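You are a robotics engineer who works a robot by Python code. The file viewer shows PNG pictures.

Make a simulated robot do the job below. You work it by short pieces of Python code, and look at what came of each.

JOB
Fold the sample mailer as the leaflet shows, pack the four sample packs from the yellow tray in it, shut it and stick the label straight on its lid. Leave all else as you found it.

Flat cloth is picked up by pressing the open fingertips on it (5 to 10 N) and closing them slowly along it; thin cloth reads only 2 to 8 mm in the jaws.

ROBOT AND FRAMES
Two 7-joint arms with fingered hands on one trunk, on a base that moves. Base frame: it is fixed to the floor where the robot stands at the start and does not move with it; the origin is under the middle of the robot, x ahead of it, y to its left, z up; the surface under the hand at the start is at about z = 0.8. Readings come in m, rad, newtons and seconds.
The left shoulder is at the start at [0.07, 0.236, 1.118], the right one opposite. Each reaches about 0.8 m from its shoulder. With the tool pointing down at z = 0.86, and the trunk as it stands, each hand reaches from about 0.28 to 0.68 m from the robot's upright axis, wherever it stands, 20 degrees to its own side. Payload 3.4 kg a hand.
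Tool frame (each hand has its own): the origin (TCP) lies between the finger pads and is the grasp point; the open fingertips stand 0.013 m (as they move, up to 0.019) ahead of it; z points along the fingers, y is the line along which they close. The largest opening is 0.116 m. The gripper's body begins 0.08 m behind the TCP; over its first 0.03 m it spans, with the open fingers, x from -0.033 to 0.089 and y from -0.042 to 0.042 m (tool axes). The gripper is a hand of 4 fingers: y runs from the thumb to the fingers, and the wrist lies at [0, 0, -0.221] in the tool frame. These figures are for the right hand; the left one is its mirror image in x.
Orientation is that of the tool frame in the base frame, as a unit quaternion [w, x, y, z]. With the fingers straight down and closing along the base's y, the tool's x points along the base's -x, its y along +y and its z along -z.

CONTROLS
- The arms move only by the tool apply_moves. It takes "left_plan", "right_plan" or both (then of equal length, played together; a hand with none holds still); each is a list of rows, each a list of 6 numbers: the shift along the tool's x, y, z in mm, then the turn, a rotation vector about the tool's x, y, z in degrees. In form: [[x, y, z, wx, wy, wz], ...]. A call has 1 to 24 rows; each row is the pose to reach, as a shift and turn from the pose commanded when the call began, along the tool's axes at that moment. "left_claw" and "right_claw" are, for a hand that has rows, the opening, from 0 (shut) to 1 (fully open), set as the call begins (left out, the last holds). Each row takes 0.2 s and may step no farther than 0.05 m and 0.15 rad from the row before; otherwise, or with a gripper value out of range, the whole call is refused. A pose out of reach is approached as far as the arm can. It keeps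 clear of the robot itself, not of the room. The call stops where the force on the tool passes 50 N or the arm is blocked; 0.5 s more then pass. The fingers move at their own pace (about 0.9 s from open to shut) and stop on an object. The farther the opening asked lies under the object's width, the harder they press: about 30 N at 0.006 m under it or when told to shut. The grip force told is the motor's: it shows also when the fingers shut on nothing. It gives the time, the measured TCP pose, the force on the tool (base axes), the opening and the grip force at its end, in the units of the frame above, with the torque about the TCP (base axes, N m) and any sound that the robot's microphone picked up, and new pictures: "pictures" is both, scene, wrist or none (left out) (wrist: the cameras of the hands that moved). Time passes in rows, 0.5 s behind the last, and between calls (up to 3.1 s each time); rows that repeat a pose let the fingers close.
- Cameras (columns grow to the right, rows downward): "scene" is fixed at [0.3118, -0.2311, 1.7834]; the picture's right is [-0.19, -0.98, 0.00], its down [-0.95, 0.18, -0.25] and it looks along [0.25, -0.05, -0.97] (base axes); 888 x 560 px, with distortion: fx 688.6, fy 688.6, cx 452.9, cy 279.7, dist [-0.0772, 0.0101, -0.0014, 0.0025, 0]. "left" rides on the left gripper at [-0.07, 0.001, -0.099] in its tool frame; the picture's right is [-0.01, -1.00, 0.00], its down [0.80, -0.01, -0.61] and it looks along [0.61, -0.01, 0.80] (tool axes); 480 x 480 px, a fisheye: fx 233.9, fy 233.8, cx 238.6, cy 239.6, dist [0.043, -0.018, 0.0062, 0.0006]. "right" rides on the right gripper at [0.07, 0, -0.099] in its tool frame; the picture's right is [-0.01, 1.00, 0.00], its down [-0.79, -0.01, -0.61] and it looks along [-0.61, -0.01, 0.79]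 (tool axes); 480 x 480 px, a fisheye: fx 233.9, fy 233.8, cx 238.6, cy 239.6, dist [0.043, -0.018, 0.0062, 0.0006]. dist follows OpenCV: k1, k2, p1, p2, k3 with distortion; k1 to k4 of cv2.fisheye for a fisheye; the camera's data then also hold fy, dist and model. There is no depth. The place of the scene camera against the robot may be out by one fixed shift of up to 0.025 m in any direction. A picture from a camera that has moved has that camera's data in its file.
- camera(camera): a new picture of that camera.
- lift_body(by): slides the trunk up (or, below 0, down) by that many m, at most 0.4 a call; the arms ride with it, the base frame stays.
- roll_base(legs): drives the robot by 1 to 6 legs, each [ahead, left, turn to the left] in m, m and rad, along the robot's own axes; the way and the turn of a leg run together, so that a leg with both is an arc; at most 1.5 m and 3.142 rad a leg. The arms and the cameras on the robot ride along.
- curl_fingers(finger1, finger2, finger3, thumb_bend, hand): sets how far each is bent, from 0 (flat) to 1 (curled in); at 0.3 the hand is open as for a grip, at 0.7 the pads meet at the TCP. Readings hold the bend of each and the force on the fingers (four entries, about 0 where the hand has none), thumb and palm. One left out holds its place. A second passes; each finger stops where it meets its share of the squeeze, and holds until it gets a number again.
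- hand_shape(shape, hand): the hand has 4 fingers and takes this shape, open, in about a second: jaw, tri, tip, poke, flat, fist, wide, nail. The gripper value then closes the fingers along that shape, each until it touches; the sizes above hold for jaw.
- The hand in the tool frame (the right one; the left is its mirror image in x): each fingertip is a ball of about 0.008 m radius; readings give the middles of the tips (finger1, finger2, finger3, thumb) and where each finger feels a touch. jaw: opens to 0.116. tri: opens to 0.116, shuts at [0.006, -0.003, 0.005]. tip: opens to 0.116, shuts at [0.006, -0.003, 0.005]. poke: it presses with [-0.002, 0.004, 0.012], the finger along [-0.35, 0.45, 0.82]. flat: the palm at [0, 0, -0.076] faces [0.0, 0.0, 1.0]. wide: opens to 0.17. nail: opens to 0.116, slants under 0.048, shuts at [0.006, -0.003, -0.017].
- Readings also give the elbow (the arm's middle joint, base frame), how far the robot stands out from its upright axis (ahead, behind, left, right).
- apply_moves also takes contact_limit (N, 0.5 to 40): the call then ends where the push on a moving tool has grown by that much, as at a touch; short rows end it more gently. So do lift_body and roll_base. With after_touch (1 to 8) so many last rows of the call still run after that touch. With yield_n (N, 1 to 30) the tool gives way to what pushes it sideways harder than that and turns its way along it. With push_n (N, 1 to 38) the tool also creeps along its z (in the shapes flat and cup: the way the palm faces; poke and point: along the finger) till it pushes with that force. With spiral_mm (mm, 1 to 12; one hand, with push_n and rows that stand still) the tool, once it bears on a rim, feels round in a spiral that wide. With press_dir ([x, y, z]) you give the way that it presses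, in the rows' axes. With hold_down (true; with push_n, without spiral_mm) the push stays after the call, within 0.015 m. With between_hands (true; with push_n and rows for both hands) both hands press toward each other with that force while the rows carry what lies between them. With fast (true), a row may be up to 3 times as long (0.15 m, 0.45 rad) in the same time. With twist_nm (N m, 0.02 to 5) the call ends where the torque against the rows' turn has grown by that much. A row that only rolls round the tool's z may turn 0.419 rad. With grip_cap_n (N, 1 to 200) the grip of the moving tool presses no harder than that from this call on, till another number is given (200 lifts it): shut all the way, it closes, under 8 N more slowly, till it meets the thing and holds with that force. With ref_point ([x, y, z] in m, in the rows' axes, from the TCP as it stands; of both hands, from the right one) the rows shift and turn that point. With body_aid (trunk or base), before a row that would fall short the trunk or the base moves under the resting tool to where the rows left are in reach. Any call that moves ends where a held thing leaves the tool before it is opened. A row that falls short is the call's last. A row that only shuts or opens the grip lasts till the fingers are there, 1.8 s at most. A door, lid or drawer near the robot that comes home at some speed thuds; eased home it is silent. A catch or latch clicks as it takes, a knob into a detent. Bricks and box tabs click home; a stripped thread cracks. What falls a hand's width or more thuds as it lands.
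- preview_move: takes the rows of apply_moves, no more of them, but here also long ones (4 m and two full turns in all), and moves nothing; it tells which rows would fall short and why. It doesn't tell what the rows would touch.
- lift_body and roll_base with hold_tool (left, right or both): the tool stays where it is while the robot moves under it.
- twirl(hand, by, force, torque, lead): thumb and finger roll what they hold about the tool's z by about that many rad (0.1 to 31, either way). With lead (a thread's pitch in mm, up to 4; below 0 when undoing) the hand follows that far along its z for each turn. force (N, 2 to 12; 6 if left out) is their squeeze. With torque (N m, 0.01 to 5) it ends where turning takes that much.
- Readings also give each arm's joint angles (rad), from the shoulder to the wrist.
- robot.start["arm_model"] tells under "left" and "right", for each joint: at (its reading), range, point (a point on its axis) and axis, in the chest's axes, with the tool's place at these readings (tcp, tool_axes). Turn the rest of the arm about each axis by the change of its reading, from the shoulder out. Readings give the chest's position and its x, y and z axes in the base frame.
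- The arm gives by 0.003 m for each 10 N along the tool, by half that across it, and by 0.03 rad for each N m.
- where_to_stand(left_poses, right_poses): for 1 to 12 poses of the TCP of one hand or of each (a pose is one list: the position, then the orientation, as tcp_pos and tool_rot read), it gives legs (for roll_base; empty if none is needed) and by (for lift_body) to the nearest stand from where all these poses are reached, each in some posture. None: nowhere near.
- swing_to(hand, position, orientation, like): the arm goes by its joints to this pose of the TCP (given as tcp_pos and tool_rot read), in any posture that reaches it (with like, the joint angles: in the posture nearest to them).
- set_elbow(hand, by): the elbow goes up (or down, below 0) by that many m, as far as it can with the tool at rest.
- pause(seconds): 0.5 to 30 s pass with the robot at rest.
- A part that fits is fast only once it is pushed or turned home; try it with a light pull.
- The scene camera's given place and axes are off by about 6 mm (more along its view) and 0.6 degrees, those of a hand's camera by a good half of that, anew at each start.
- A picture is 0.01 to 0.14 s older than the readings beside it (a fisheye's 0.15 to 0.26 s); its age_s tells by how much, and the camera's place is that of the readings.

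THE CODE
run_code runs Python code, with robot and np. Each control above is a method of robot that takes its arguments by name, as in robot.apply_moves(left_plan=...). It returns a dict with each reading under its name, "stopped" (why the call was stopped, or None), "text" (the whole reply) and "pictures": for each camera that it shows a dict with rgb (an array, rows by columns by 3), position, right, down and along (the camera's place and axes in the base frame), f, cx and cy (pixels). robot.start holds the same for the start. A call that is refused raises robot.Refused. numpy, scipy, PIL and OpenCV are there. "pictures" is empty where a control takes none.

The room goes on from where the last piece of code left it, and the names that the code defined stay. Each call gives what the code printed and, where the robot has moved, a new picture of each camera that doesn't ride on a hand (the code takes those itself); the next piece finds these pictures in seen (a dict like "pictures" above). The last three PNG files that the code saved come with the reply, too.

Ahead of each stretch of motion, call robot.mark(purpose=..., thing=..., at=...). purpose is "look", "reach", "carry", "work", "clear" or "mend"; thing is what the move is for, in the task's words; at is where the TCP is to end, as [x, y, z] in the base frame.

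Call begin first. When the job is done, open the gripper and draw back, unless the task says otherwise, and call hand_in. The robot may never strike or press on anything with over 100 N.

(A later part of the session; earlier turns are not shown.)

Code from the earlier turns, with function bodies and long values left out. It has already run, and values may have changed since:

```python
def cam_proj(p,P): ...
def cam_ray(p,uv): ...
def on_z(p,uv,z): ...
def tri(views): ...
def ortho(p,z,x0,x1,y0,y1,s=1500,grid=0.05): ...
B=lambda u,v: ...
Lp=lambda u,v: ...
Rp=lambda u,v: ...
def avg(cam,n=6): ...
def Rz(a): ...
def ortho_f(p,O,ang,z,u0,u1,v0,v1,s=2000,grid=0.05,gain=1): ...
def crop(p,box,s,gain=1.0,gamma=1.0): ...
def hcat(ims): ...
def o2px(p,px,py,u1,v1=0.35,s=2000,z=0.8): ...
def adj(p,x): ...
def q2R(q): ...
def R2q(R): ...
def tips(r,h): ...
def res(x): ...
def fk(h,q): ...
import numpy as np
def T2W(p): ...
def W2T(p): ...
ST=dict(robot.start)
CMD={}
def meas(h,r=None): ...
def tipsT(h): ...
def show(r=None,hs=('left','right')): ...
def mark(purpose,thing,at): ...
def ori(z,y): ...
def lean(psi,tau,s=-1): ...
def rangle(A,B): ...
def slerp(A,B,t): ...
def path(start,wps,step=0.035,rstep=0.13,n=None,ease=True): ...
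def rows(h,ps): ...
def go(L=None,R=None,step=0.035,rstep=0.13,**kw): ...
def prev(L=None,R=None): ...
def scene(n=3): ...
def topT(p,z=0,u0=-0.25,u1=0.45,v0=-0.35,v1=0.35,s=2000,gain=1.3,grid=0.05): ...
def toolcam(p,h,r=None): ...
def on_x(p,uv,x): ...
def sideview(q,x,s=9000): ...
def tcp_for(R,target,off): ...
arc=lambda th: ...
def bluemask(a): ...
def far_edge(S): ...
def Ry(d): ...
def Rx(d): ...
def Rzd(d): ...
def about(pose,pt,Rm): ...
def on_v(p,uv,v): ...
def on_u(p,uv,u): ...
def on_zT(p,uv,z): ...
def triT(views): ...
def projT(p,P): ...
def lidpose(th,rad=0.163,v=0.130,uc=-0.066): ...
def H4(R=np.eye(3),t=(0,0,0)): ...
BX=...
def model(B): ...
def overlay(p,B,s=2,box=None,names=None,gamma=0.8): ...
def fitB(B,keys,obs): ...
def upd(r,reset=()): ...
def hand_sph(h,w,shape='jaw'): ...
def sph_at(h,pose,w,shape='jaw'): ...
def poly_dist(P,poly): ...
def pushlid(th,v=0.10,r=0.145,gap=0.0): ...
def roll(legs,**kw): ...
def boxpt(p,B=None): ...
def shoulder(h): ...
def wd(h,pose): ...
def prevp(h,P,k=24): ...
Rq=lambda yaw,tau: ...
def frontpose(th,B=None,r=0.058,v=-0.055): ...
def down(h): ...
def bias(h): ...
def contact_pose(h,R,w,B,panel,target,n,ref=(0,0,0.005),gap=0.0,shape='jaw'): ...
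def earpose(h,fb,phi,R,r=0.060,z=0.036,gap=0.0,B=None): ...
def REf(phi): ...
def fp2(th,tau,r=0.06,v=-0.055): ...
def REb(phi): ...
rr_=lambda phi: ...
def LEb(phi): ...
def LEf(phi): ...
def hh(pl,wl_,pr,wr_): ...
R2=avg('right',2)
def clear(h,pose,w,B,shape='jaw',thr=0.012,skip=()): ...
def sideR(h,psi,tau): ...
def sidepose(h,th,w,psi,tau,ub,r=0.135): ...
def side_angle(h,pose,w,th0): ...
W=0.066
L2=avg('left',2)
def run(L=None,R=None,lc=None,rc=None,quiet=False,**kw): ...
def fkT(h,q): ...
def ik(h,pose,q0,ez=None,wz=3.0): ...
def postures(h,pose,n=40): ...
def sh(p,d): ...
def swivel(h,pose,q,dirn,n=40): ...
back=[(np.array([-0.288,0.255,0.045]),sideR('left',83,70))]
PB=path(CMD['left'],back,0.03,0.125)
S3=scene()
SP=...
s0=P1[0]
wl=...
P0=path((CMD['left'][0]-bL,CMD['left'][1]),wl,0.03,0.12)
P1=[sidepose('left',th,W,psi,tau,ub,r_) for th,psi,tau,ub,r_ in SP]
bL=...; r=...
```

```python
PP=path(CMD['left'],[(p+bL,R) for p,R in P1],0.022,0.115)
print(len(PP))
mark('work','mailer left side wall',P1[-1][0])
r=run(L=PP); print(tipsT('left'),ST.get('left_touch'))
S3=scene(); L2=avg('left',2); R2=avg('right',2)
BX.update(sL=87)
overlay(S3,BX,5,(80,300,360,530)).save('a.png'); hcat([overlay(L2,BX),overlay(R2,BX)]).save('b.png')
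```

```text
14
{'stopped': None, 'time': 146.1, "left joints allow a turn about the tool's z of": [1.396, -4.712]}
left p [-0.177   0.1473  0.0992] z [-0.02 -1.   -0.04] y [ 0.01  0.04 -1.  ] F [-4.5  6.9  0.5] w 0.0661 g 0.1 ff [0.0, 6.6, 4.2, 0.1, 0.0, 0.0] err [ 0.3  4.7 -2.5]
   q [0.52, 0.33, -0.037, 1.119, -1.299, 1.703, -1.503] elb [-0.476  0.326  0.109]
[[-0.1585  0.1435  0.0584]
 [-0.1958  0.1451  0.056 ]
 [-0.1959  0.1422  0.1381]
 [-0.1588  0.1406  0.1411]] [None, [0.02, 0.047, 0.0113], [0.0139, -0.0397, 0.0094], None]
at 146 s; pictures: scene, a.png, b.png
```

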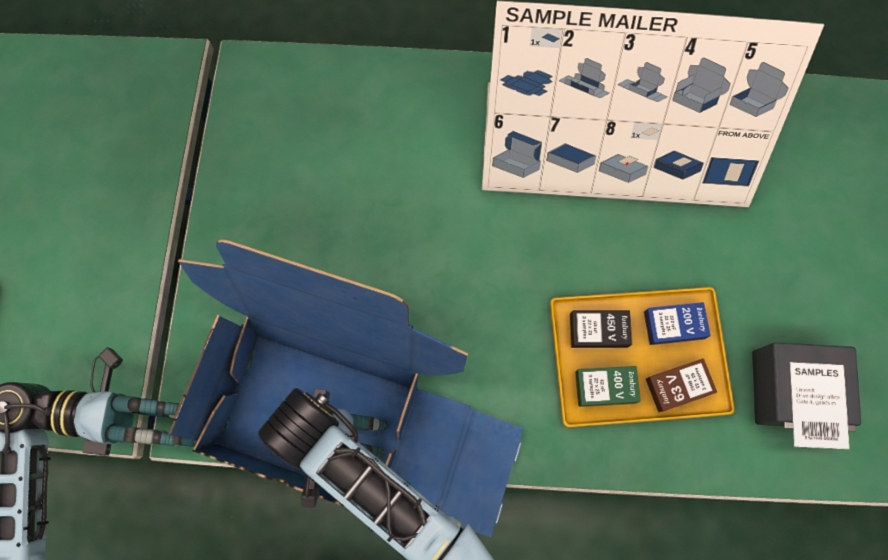

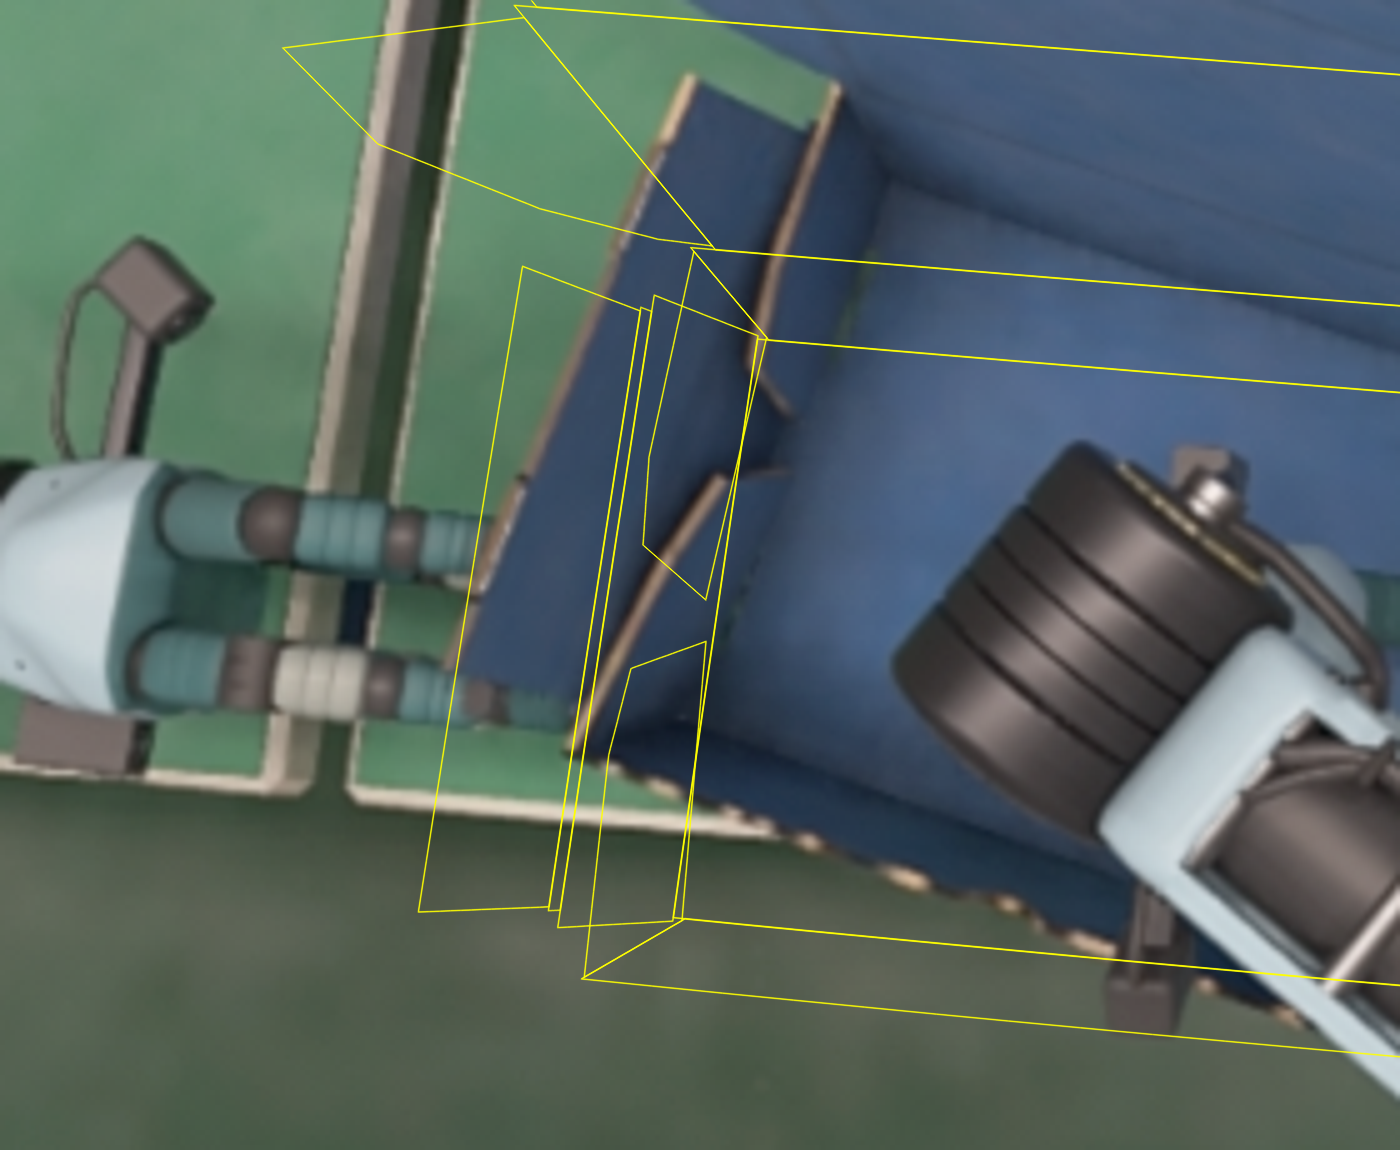

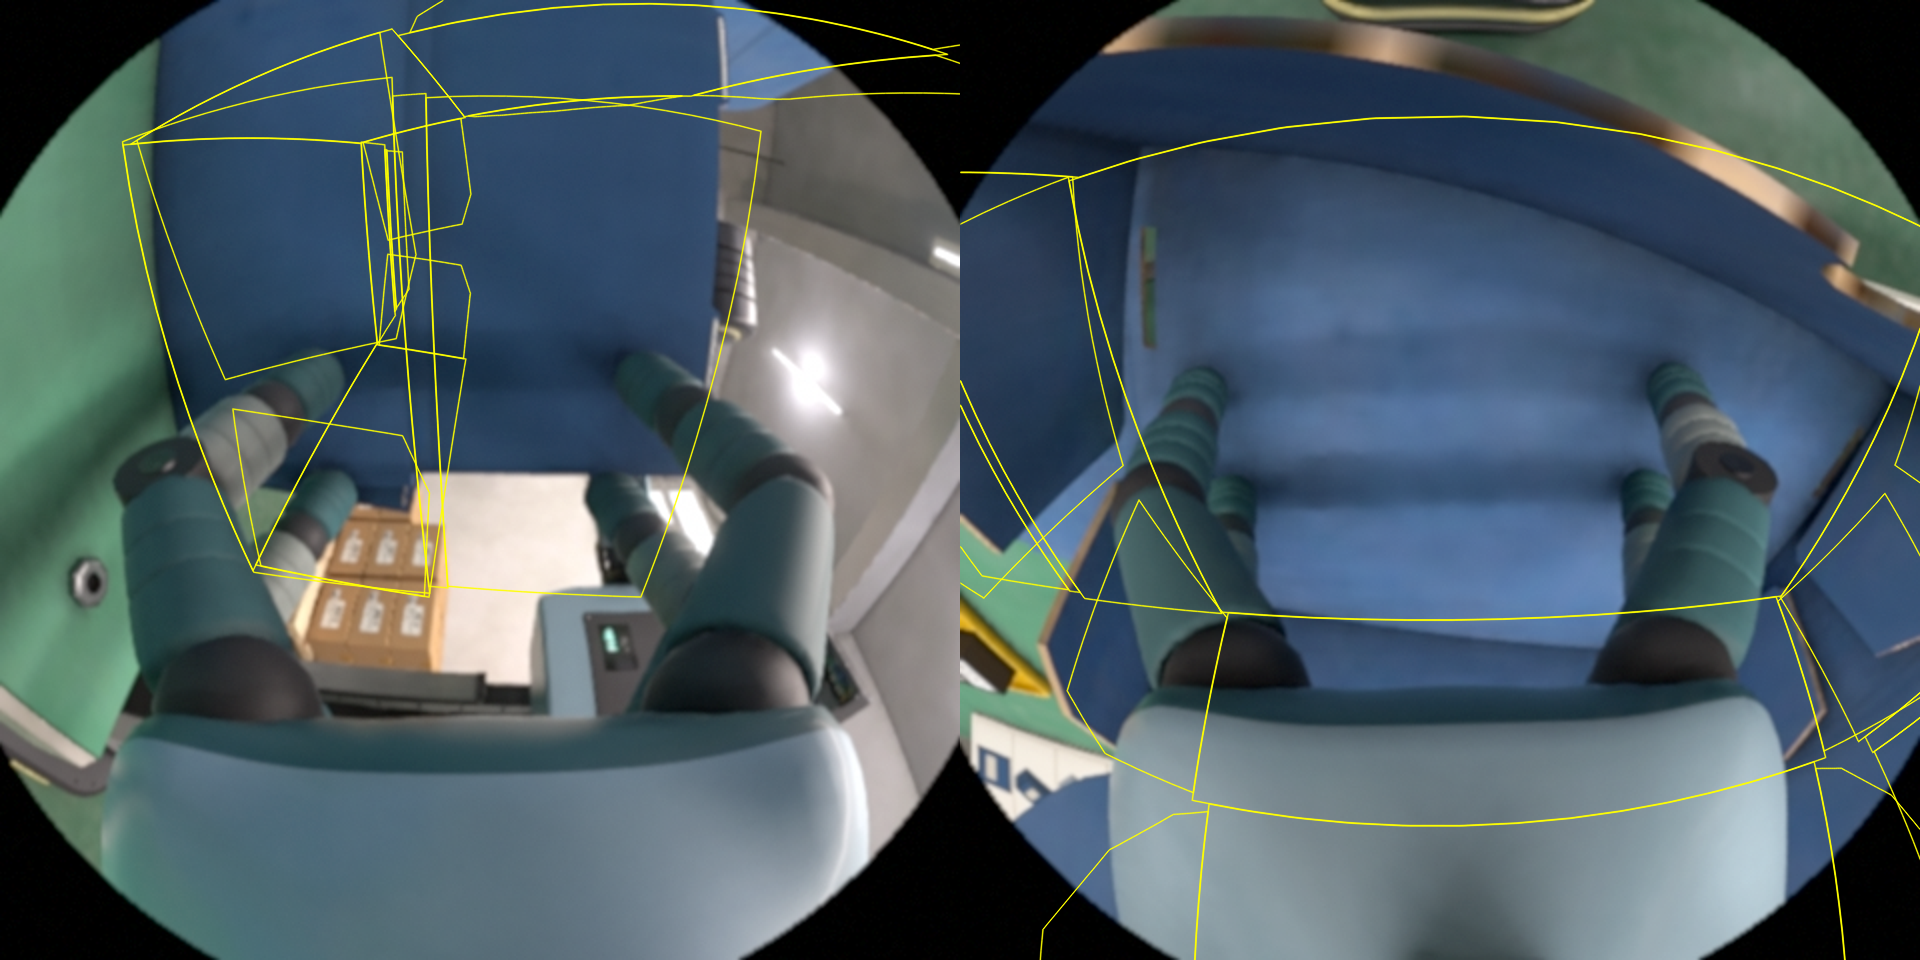

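```python
Z=lambda x,y,o=(80,300),s=5:(o[0]+(x+.5)/s-.5,o[1]+(y+.5)/s-.5)
fitB(BX,['u','v','a'],[(S3,'base',0,Z(890,178)),(S3,'base',3,Z(683,722)),(S3,'s2R',1,(522,428.5)),(S3,'s2R',2,(493,536))])
fitB(BX,['sL'],[(S3,'s2L',2,Z(692,75))])
fitB(BX,['back'],[(S3,'back',1,Z(840,85))])
fitB(BX,['front'],[(S3,'front',2,Z(568,748))])
overlay(S3,BX,3,(110,220,560,560)).save('a.png'); hcat([overlay(L2,BX),overlay(R2,BX)]).save('b.png')
def tobox(P): return (np.array(P)-[BX['u'],BX['v'],0])@Rzd(BX['a'])
print(tobox(tipsT('left')),tobox(tipsT('right'))); show()
```

```text
{'u': np.float64(-0.1476), 'v': np.float64(-0.0102), 'a': np.float64(-14.2557)} [-0.5  0.5 -1.3 -0.4  2.7 -0.9 -0.9  0.6]
{'sL': np.float64(88.5368)} [-0.1  0.4]
{'back': np.float64(79.5015)} [0.3 0.1]
{'front': np.float64(82.6934)} [2.1 0.7]
[[-0.0484  0.1463  0.0584]
 [-0.0849  0.1387  0.056 ]
 [-0.0843  0.1359  0.1381]
 [-0.048   0.1434  0.1411]] [[-0.0519  0.0261  0.0086]
 [-0.0155  0.0361  0.0091]
 [ 0.017  -0.0922  0.0087]
 [-0.0201 -0.1017  0.0096]]
left p [-0.177   0.1473  0.0992] z [-0.02 -1.   -0.04] y [ 0.01  0.04 -1.  ] F [-4.5  6.9  0.5] w 0.0661 g 0.1 ff [0.0, 6.6, 4.2, 0.1, 0.0, 0.0] err [ 0.3  4.7 -2.5]
   q [0.52, 0.33, -0.037, 1.119, -1.299, 1.703, -1.503] elb [-0.476  0.326  0.109]
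right p [-0.1729 -0.0373  0.0133] z [ 0.01  0.   -1.  ] y [0. 1. 0.] F [ 4.  -2.  12.6] w 0.1144 g 0.1 ff [3.2, 4.9, 3.0, 0.0, 2.2, 0.0] err [2.1 0.9 1.9]
   q [1.246, 0.244, -1.37, 1.243, 1.23, -1.571, -0.604] elb [-0.371 -0.274  0.242]
at 146 s; pictures: a.png, b.png
```

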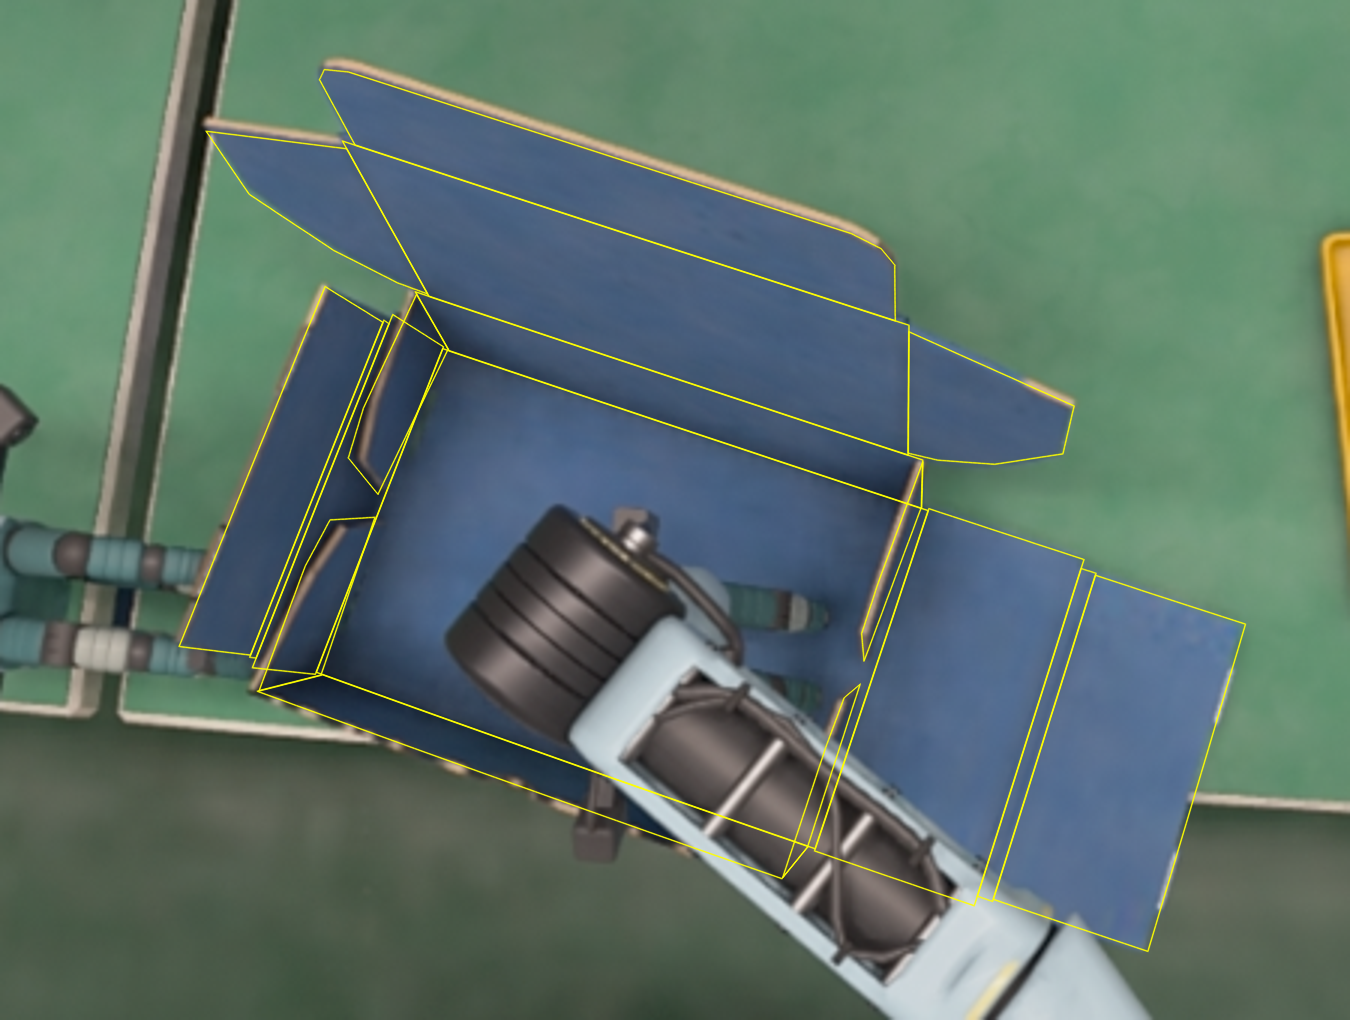

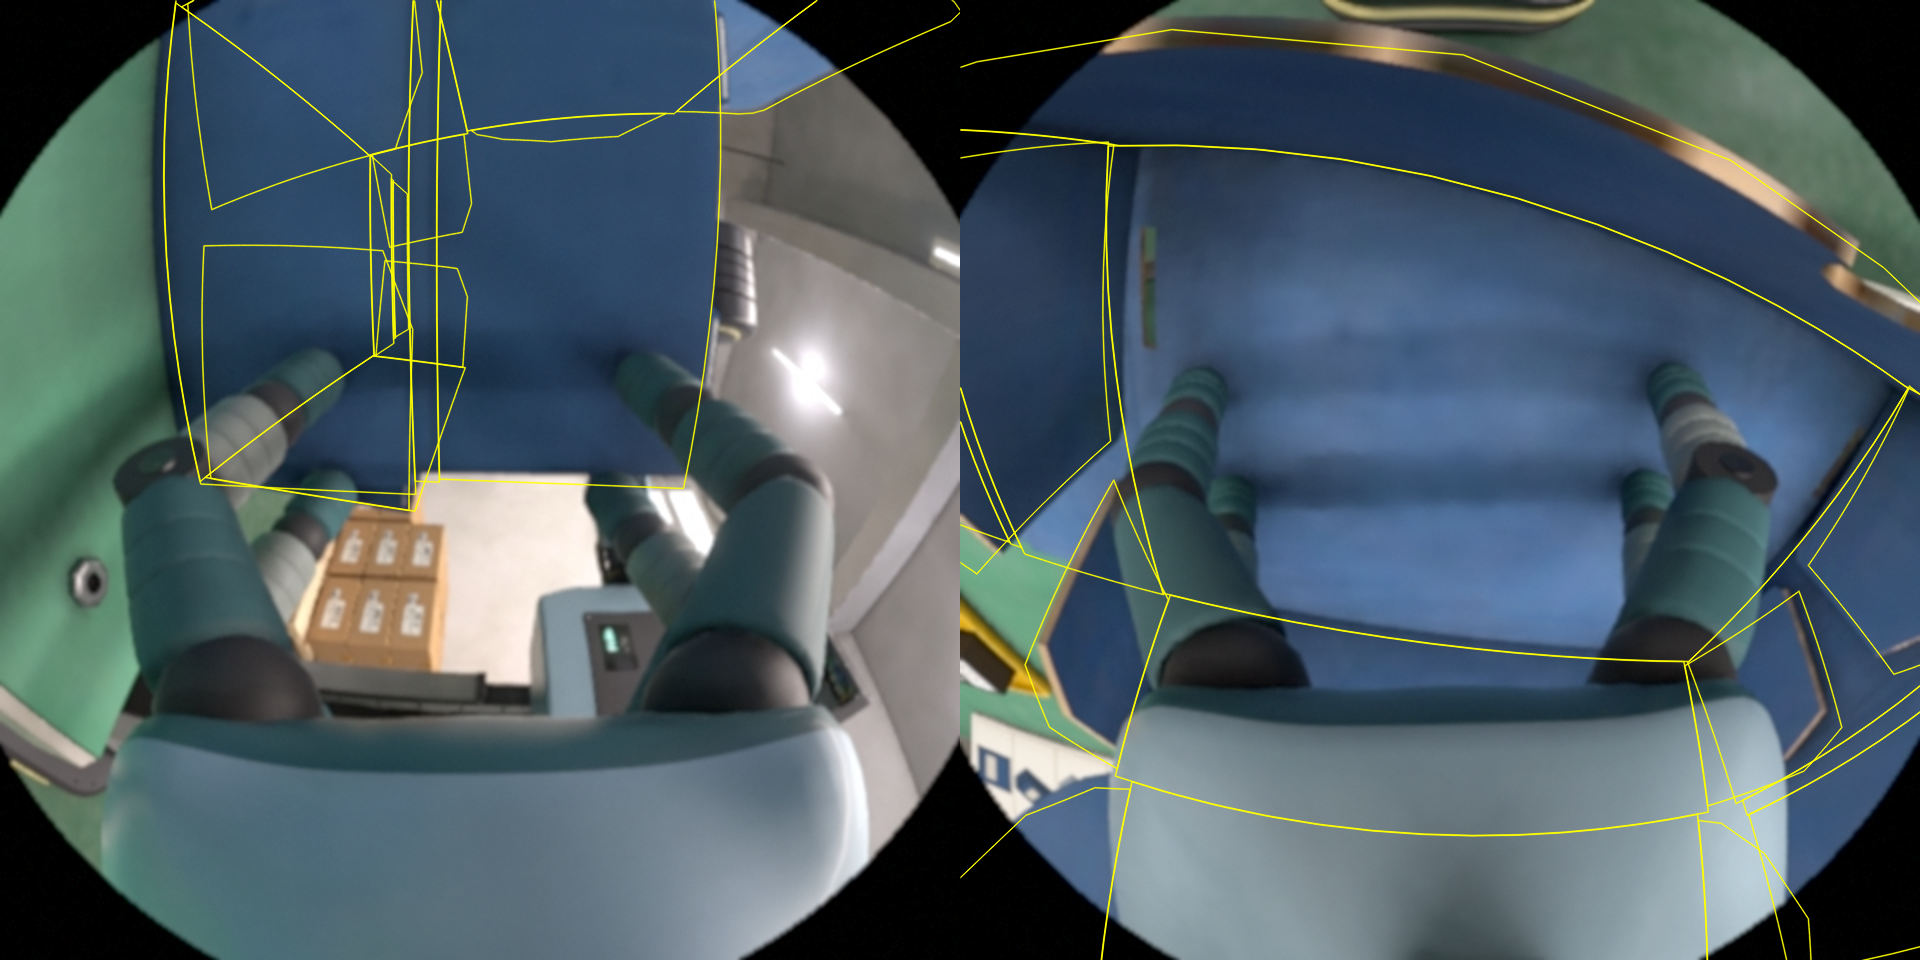

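```python
ps=scene(3); pl=avg('left',3); pr=avg('right',3)
crop(ps,(0,0,888,560),1.6).save('a.png')
hcat([crop(pl,(0,0,480,480),2,gamma=0.8),crop(pr,(0,0,480,480),2,gamma=0.8)]).save('b.png')
print(list(ST.keys()))
```

```text
['stopped', 'text', 'time', 'left_tcp_pos', 'left_tool_rot', 'left_contact_force', 'left_torque', 'left_gripper_width', 'left_grasp_force', 'left_shape', 'left_bend', 'left_finger forces', 'left_fingertips', 'left_joint angles', 'left_elbow', 'right_tcp_pos', 'right_tool_rot', 'right_contact_force', 'right_torque', 'right_gripper_width', 'right_grasp_force', 'right_shape', 'right_bend', 'right_finger forces', 'right_fingertips', 'right_joint angles', 'right_elbow', 'trunk travel left (down, up)', 'robot x, y, heading', 'stands out', 'chest position', 'chest axes', 'pictures', 'arm_model', "left joints allow a turn about the tool's z of", "right joints allow a turn about the tool's z of", 'stopped in row 4 (right hand)', 'stopped in row 8 (left hand)', 'left_mean force', 'right_mean force', 'right_still pressing with', 'stopped in row 6 (left hand)', 'stopped in row 7 (right hand)', 'stopped in row 6 (right hand)', 'stopped in row 5 (right hand)', 'stopped in row 7 (left hand)', 'left_still pressing with', 'left hand out of reach, approached as far as the arm can', 'left_touch', 'right_touch']
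at 146 s; pictures: a.png, b.png
```

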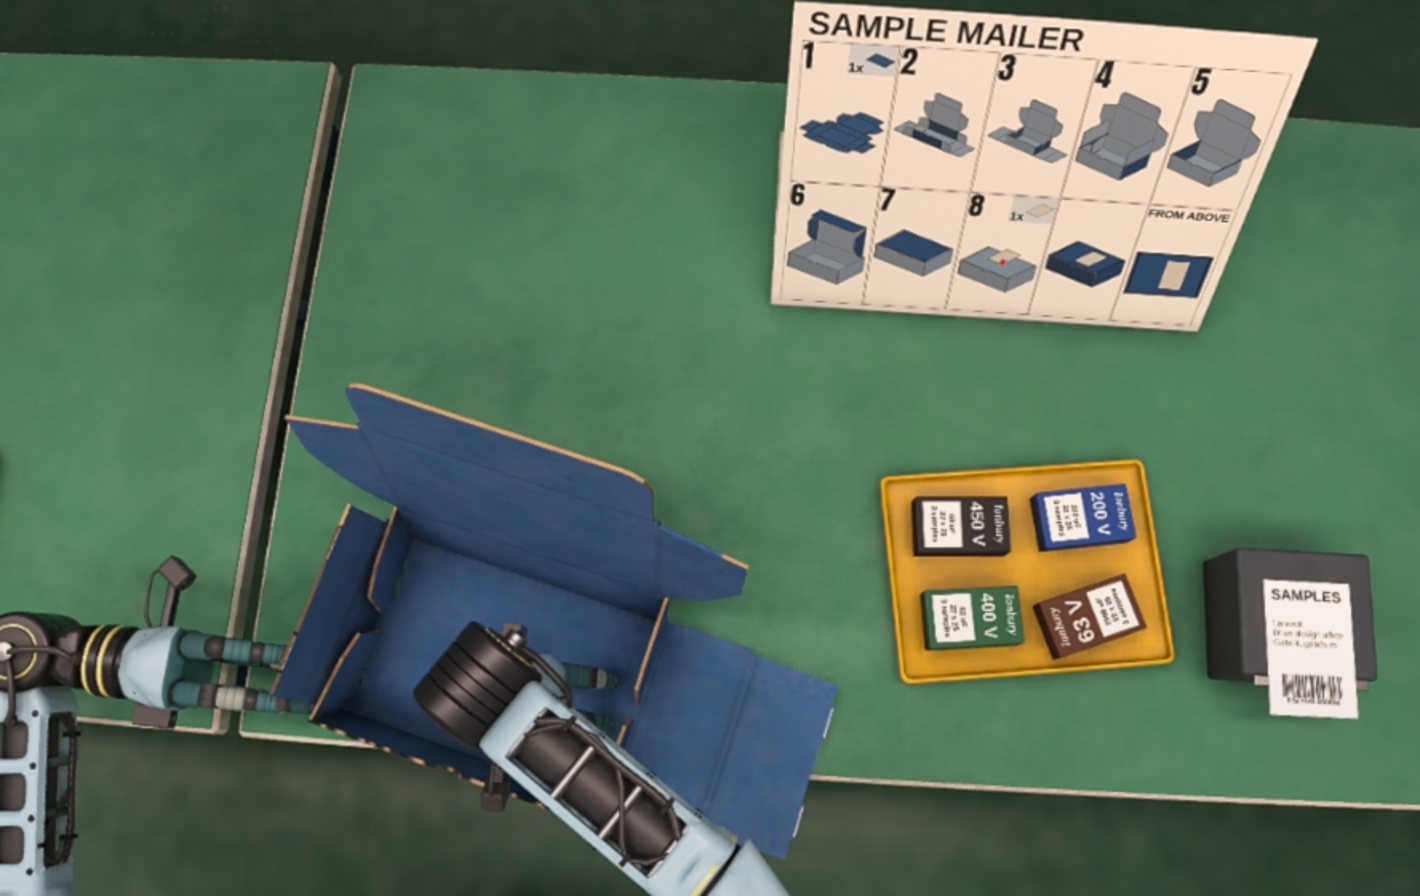

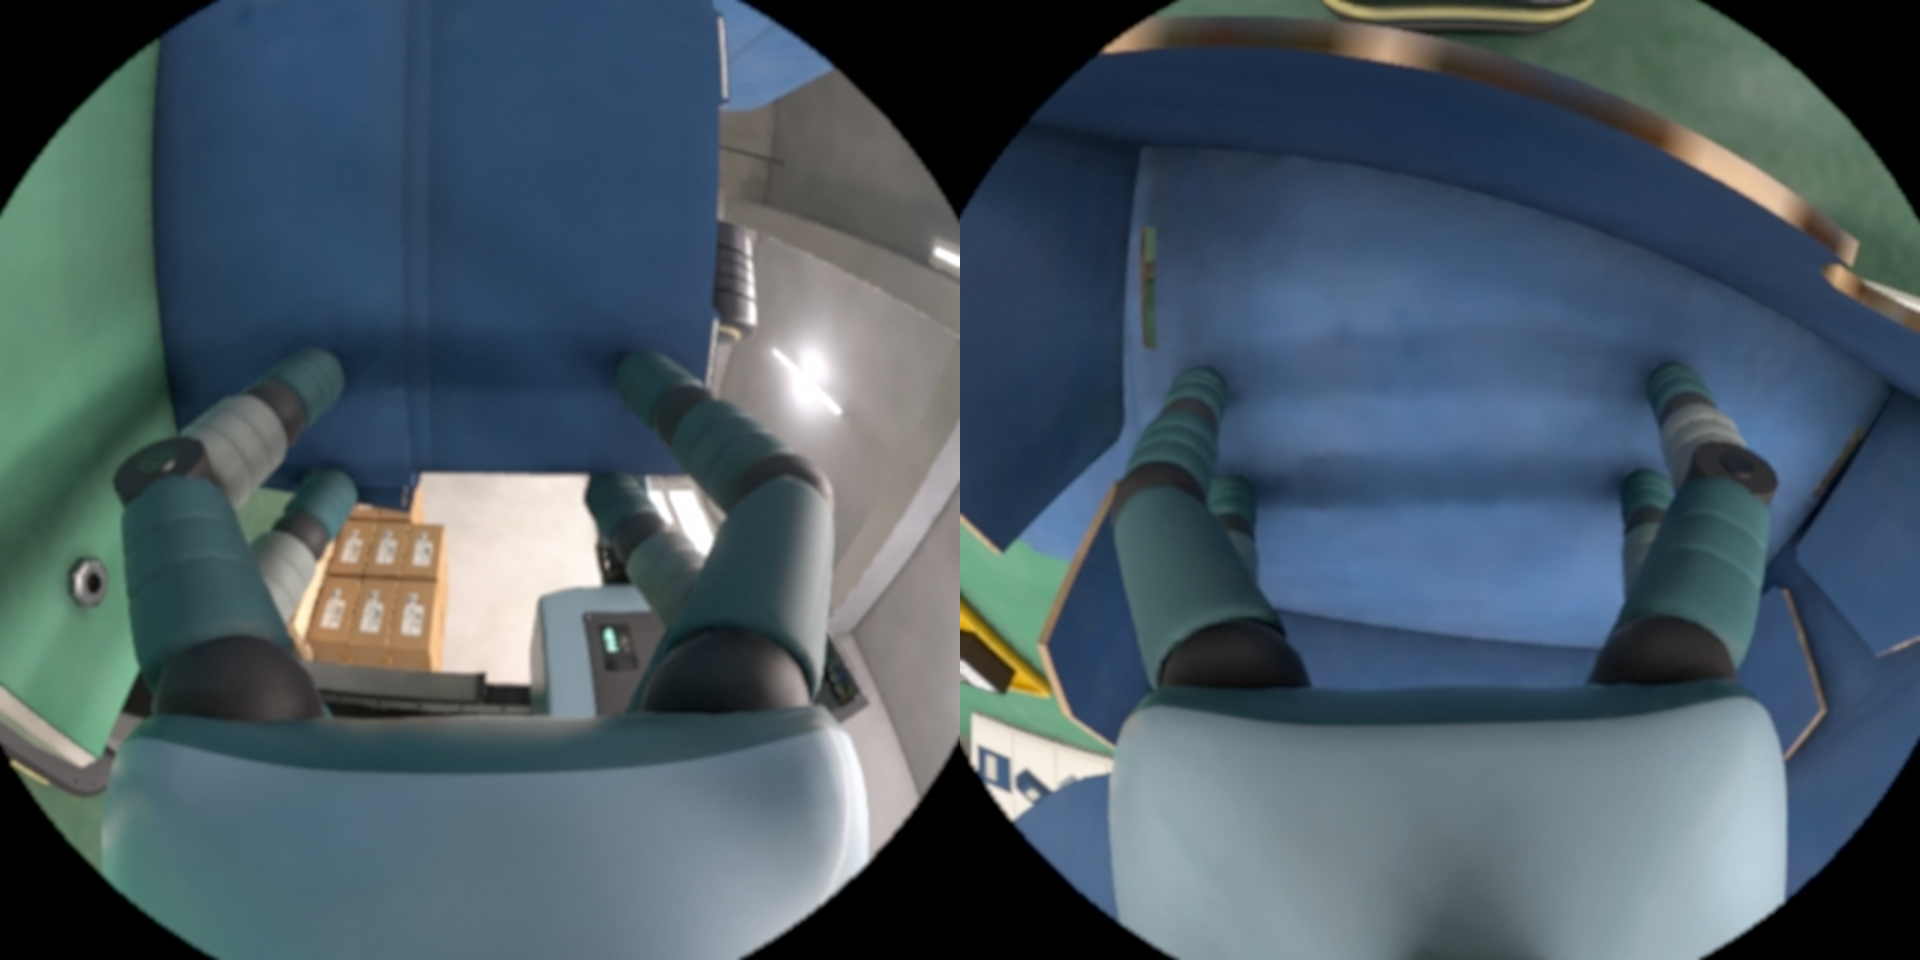

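```python
show()
print('L tips box',tobox(tipsT('left')).round(4)); print('R tips box',tobox(tipsT('right')).round(4))
print([ (j['range']) for j in robot.start['arm_model']['left']['joints']] if 'joints' in robot.start['arm_model']['left'] else robot.start['arm_model']['left'])
hcat([overlay(pl,BX,2,names=['sL','s1L','s2L','base']),overlay(pr,BX,2)]).save('b.png')
```

```text
left p [-0.177   0.1473  0.0992] z [-0.02 -1.   -0.04] y [ 0.01  0.04 -1.  ] F [-4.5  6.9  0.5] w 0.0661 g 0.1 ff [0.0, 6.6, 4.2, 0.1, 0.0, 0.0] err [ 0.3  4.7 -2.5]
   q [0.52, 0.33, -0.037, 1.119, -1.299, 1.703, -1.503] elb [-0.476  0.326  0.109]
right p [-0.1729 -0.0373  0.0133] z [ 0.01  0.   -1.  ] y [0. 1. 0.] F [ 4.  -2.  12.6] w 0.1144 g 0.1 ff [3.2, 4.9, 3.0, 0.0, 2.2, 0.0] err [2.1 0.9 1.9]
   q [1.246, 0.244, -1.37, 1.243, 1.23, -1.571, -0.604] elb [-0.371 -0.274  0.242]
L tips box [[-0.0484  0.1463  0.0584]
 [-0.0849  0.1387  0.056 ]
 [-0.0843  0.1359  0.1381]
 [-0.048   0.1434  0.1411]]
R tips box [[-0.0519  0.0261  0.0086]
 [-0.0155  0.0361  0.0091]
 [ 0.017  -0.0922  0.0087]
 [-0.0201 -0.1017  0.0096]]
{'at': [1.59383, 0.35151, -1.26955, 1.33012, -1.62665, 1.87518, -0.59795], 'range': [[-1.15192, 2.96706], [-0.40143, 2.56563], [-2.56563, 2.56563], [0.03491, 2.51327], [-2.86234, 2.86234], [-2.00713, 2.00713], [-3.00197, 3.00197]], 'point': [[0.0668, 0.1702, 0.0001], [0.0668, 0.2371, 0.0001], [0.1438, 0.2653, 0.002], [0.3327, 0.3056, 0.0154], [0.4086, 0.2447, 0.0434], [0.5191, 0.082, 0.1059], [0.5194, 0.082, 0.0509]], 'axis': [[0.0, -1.0, 0.0009], [-0.0259, 0.0009, 0.9997], [-0.9385, -0.3443, -0.024], [0.1269, -0.2794, -0.9517], [-0.5355, 0.7884, -0.3029], [0.8266, 0.5628, 0.0037], [-0.0049, 0.0006, 1.0]], 'slides': [False, False, False, False, False, False, False], 'tcp': [0.5202, 0.0819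, -0.1155], 'tool_axes': [[-1.0, 0.0001, -0.0049], [0.0001, 1.0, -0.0006], [0.0049, -0.0006, -1.0]]}
at 146 s; pictures: b.png
```

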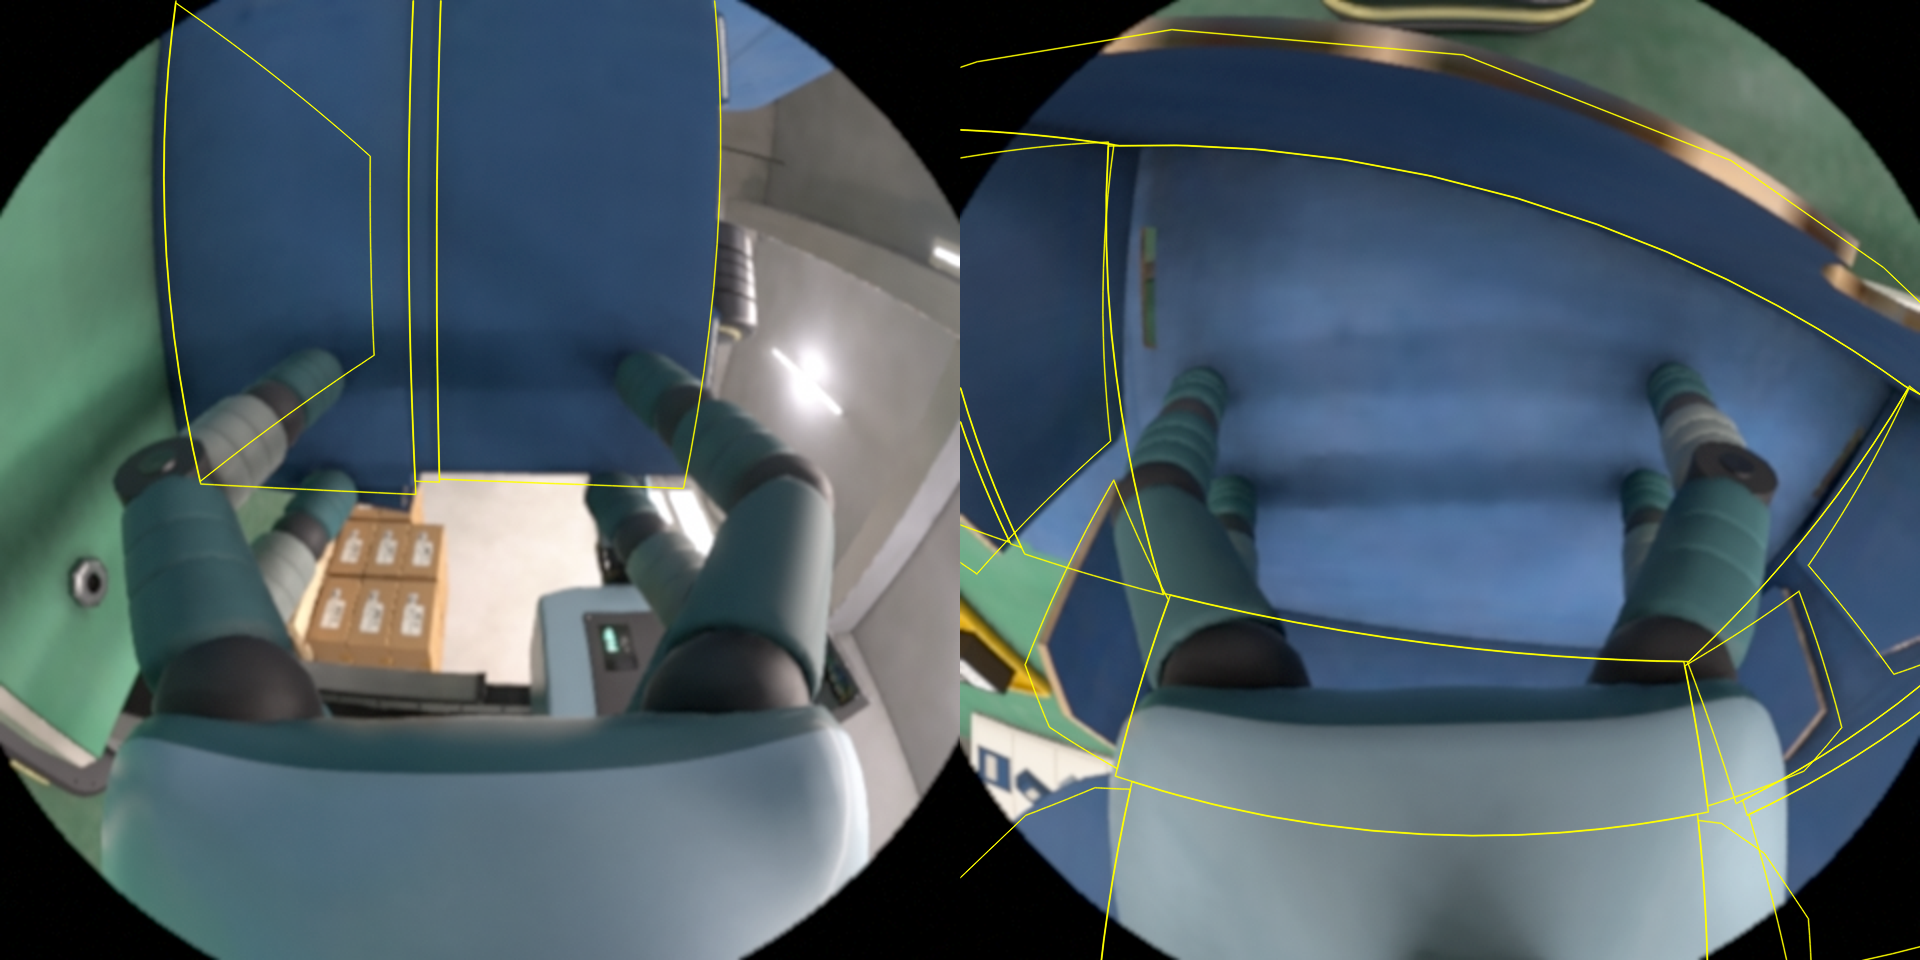

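```python
def rollpose(h,Av,Az,tau,w,ub,B=None):
    "outer tips at box (ub, +-Av, Az)"
    sg=1 if h=='left' else -1; R=sideR(h,90,tau)
    return (tcp_for(R,boxpt([ub,sg*Av,Az]),[0,sg*(w/2+0.008),0.005]),R)
def phi_of(Av,Az,tau,w):
    d=w+0.016; b=np.radians(90-tau); Bv,Bz=Av-d*np.sin(b),Az+d*np.cos(b)
    for ph in np.arange(180,-30,-0.5):
        a=np.radians(ph); c=np.array([0.129,0.080])+0.0075*np.array([-np.sin(a/2),np.cos(a/2)])
        e=np.array([-np.sin(a),np.cos(a)]); n=np.array([np.cos(a),np.sin(a)]); x=np.array([Bv,Bz])-c
        if x@n<=0.0092 and x@e>0: return ph,round(x@e,3),round(Bv,3),round(Bz,3)
    return None
def phi_of(Av,Az,tau,w):
    d=w+0.016; b=np.radians(90-tau); Bv,Bz=Av-d*np.sin(b),Az+d*np.cos(b)
    for ph in np.arange(-20,200,0.5):
        a=np.radians(ph); c=np.array([0.129,0.080])+0.0075*np.array([-np.sin(a/2),np.cos(a/2)])
        e=np.array([-np.sin(a),np.cos(a)]); n=np.array([np.cos(a),np.sin(a)]); x=np.array([Bv,Bz])-c
        if x@n>=0.0092 and x@e>0: return ph,round(x@e,3),round(Bv,3),round(Bz,3)
UB=-0.006
pR=meas('right')
for Av,Az,tau,w in [(0.142,0.05,90,.066),(0.140,0.047,75,.066),(0.139,0.044,60,.066),(0.139,0.042,45,.066),(0.139,0.04,30,.066),(0.139,0.038,20,.066),(0.139,0.036,14,.05),(0.139,0.034,8,.035),(0.139,0.03,3,.02),(0.139,0.03,0,.01)]:
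    P=rollpose('left',Av,Az,tau,w,UB); ph=phi_of(Av,Az,tau,w)
    B=dict(BX,sL=90,s1L=ph[0]/2,s2L=ph[0]/2)
    q,e,el=ik('left',P,np.array(ST['left_joint angles']))
    print(tau,w,ph,'L',clear('left',P,w,B,thr=0.01),'R',clear('right',pR,0.114,B,thr=0.02,skip=('base','table')),'hh',hh(P,w,pR,0.114),'wd',wd('left',P),e,q.round(2))
```

```text
90 0.066 (np.float64(-4.0), np.float64(0.045), np.float64(0.142), np.float64(0.132)) L {'ebL': (7, 20), 'efL': (8, 0), 'sL': (5, 20), 's2L': (1, 10)} R {'front': (13, 40), 'efR': (15, 10), 'sR': (20, 10), 'table': (0, 10)} hh 0.096 wd 0.623 2.98 [ 1.08  0.22 -0.35  0.2  -1.27  1.85 -1.89]
75 0.066 (np.float64(26.0), np.float64(0.039), np.float64(0.119), np.float64(0.126)) L {'ebL': (5, 20), 'efL': (6, 0), 'sL': (3, 0), 's2L': (1, 10)} R {'front': (13, 40), 'efR': (15, 10), 'sR': (20, 10), 'table': (0, 10)} hh 0.094 wd 0.597 1.17 [ 1.17  0.2  -0.41  0.2  -1.46  1.81 -1.89]
60 0.066 (np.float64(57.5), np.float64(0.038), np.float64(0.098), np.float64(0.115)) L {'ebL': (4, 20), 'efL': (5, 0), 'sL': (2, 0), 's2L': (1, 30)} R {'front': (13, 40), 'efR': (15, 10), 'sR': (20, 10), 'table': (0, 10)} hh 0.074 wd 0.573 0.0 [ 1.09  0.21 -0.39  0.52 -1.67  1.77 -1.7 ]
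45 0.066 (np.float64(83.5), np.float64(0.044), np.float64(0.081), np.float64(0.1)) L {'ebL': (4, 20), 'efL': (5, 0), 'sL': (2, 0), 's2L': (0, 10)} R {'front': (13, 40), 'efR': (15, 10), 'sR': (20, 10), 'table': (0, 10)} hh 0.052 wd 0.552 0.0 [ 1.02  0.24 -0.48  0.82 -1.81  1.74 -1.5 ]
30 0.066 (np.float64(103.5), np.float64(0.054), np.float64(0.068), np.float64(0.081)) L {'ebL': (4, 20), 'efL': (5, 0), 'sL': (2, 0), 's2L': (0, 30)} R {'front': (13, 40), 's2L': (13, 24), 'efR': (15, 10), 'sR': (20, 10), 'table': (0, 10)} hh 0.031 wd 0.537 0.0 [ 1.02  0.23 -0.59  0.98 -1.98  1.74 -1.36]
20 0.066 (np.float64(115.0), np.float64(0.063), np.float64(0.062), np.float64(0.066)) L {'ebL': (4, 20), 'efL': (5, 0), 'sL': (2, 0), 's2L': (0, 30)} R {'front': (13, 40), 's2L': (15, 24), 'efR': (15, 10), 'sR': (20, 10), 'table': (0, 10)} hh 0.02 wd 0.53 0.0 [ 1.04  0.2  -0.68  1.03 -2.1   1.75 -1.28]
14 0.05 (np.float64(133.0), np.float64(0.056), np.float64(0.075), np.float64(0.052)) L {'ebL': (4, 20), 'efL': (5, 0), 'sL': (2, 0), 's2L': (0, 10)} R {'front': (13, 40), 'efR': (15, 10), 'sR': (20, 10), 'table': (0, 10)} hh 0.029 wd 0.529 0.0 [ 1.05  0.19 -0.73  1.04 -2.17  1.76 -1.26]
8 0.035 (np.float64(151.0), np.float64(0.052), np.float64(0.088), np.float64(0.041)) L {'ebL': (4, 20), 'efL': (5, 0), 'sL': (2, 0), 's2L': (-1, 30)} R {'front': (13, 40), 'efR': (15, 10), 'sR': (20, 10), 'table': (0, 10)} hh 0.033 wd 0.529 0.0 [ 1.06  0.18 -0.78  1.05 -2.24  1.77 -1.24]
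3 0.02 (np.float64(169.5), np.float64(0.051), np.float64(0.103), np.float64(0.032)) L {'ebL': (4, 20), 'efL': (5, 0), 'sL': (2, 0), 's2L': (-1, 10)} R {'front': (13, 40), 'efR': (15, 10), 'sR': (20, 10), 'table': (0, 10)} hh 0.035 wd 0.529 0.0 [ 1.07  0.18 -0.82  1.04 -2.29  1.78 -1.22]
0 0.01 (np.float64(181.0), np.float64(0.05), np.float64(0.113), np.float64(0.03)) L {'ebL': (4, 30), 'efL': (2, 10), 'sL': (2, 0), 's2L': (-1, 30)} R {'front': (13, 40), 'efR': (15, 10), 'sR': (20, 10), 'table': (0, 10)} hh 0.039 wd 0.529 0.0 [ 1.07  0.17 -0.85  1.04 -2.33  1.79 -1.22]
at 146 s; pictures: none, as the robot has not moved
```

```python
print(ST['stands out'],ST['trunk travel left (down, up)'],shoulder('left'),shoulder('right'))
b=bias('left'); print(b)
seq=[(0.147,0.056,87,-0.066),(0.146,0.054,85,-0.056),(0.143,0.05,78,-0.044),(0.141,0.047,70,-0.028),(0.139,0.044,60,-0.012),(0.139,0.042,45,UB),(0.139,0.04,30,UB)]
q=np.array(ST['left_joint angles']); W_=[]
for Av,Az,tau,ub in seq:
    P=rollpose('left',Av,Az,tau,.066,ub); q,e,el=ik('left',P,q); print(tau,phi_of(Av,Az,tau,.066),wd('left',P),e,q.round(2),P[0].round(3)); W_.append(P)
prevp('left',path(CMD['left'],W_,0.012,0.08))
```

```text
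[0.62, 0.263, 0.405, 0.344] [-0.631, 0.309] [-0.6309  0.2426  0.3233] [-0.6324 -0.2295  0.3245]
[-0.0003 -0.0047  0.0025]
87 (np.float64(-4.5), np.float64(0.051), np.float64(0.143), np.float64(0.138)) 0.567 0.0 [ 0.84  0.29 -0.16  0.61 -1.37  1.95 -1.71] [-0.175  0.151  0.097]
85 (np.float64(-0.5), np.float64(0.048), np.float64(0.139), np.float64(0.136)) 0.572 0.0 [ 0.91  0.27 -0.19  0.52 -1.4   1.94 -1.75] [-0.166  0.146  0.095]
78 (np.float64(15.5), np.float64(0.042), np.float64(0.126), np.float64(0.13)) 0.569 0.0 [ 0.93  0.27 -0.24  0.58 -1.47  1.89 -1.72] [-0.156  0.136  0.091]
70 (np.float64(34.5), np.float64(0.038), np.float64(0.113), np.float64(0.124)) 0.569 0.0 [ 0.99  0.25 -0.31  0.58 -1.55  1.84 -1.7 ] [-0.142  0.124  0.087]
60 (np.float64(57.5), np.float64(0.038), np.float64(0.098), np.float64(0.115)) 0.567 0.0 [ 1.03  0.23 -0.39  0.62 -1.65  1.78 -1.65] [-0.129  0.112  0.082]
45 (np.float64(83.5), np.float64(0.044), np.float64(0.081), np.float64(0.1)) 0.552 0.0 [ 1.02  0.24 -0.5   0.82 -1.8   1.73 -1.5 ] [-0.125  0.101  0.075]
30 (np.float64(103.5), np.float64(0.054), np.float64(0.068), np.float64(0.081)) 0.537 0.0 [ 1.03  0.24 -0.62  0.98 -1.95  1.73 -1.35] [-0.127  0.094  0.065]
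every row is in reach
at 146 s; pictures: scene
```

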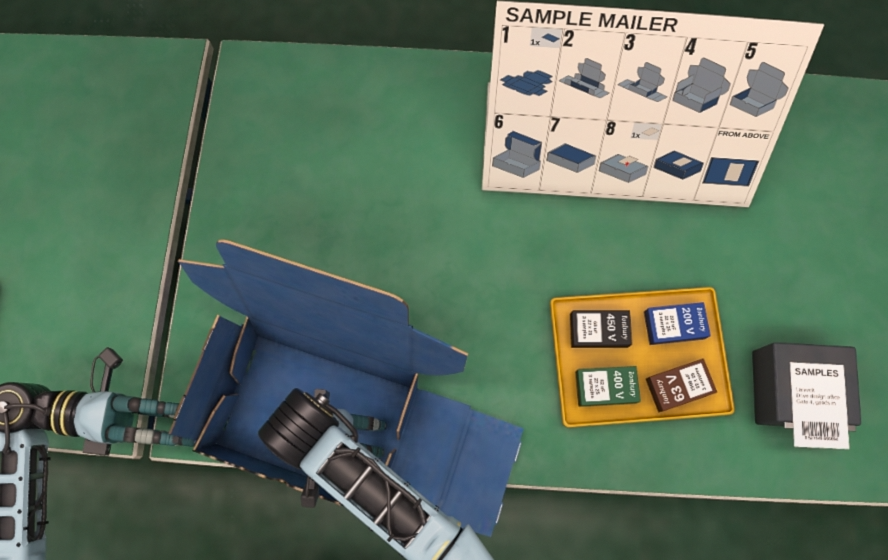

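```python
mark('work','mailer base (hold down)',meas('right')[0])
r=run(R=[CMD['right']]*5,push_n=24,hold_down=True,press_dir=down('right'))
bL=np.array([0,-0.002,0.0025])
def wb(P,b): return (P[0]+b,P[1])
mark('work','mailer left inner wall',W_[1][0])
r=go(L=[wb(W_[0],bL),wb(W_[1],bL)],step=0.01,rstep=0.07,contact_limit=10)
print('L tips box',tobox(tipsT('left')).round(4),ST.get('left_touch'))
pl=avg('left',2); ps=scene(2)
hcat([crop(pl,(0,0,480,480),1.8,gamma=0.8),overlay(ps,BX,2,(60,180,560,560))]).save('b.png')
```

```text
{'stopped': None, 'time': 147.9, "right joints allow a turn about the tool's z of": [4.014, -2.269]}
right p [-0.1729 -0.0376  0.0131] z [ 0.01  0.   -1.  ] y [0. 1. 0.] F [ 3.7 -3.3 22.7] w 0.116 g 0.0 ff [5.9, 6.1, 3.3, 0.1, 7.7, 0.0] err [0. 0. 0.]
   q [1.246, 0.239, -1.37, 1.234, 1.23, -1.573, -0.607] elb [-0.372 -0.272  0.243]
{'stopped': None, 'time': 151.0, "left joints allow a turn about the tool's z of": [1.222, -4.712]}
left p [-0.1638  0.147   0.0952] z [-0.25 -0.96 -0.08] y [ 0.02  0.08 -1.  ] F [-0.1  1.   0.8] w 0.0673 g 0.1 ff [0.0, 0.0, 0.6, 0.0, 0.1, 0.1] err [ 1.8  2.5 -2.6]
   q [0.923, 0.281, -0.215, 0.501, -1.379, 1.95, -1.766] elb [-0.404  0.303  0.188]
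L tips box [[-0.0358  0.1477  0.0537]
 [-0.0739  0.1472  0.0532]
 [-0.0735  0.1396  0.1387]
 [-0.0352  0.1393  0.1363]] [None, None, [0.019, -0.0492, 0.0122], None]
at 151 s; pictures: scene, b.png
```

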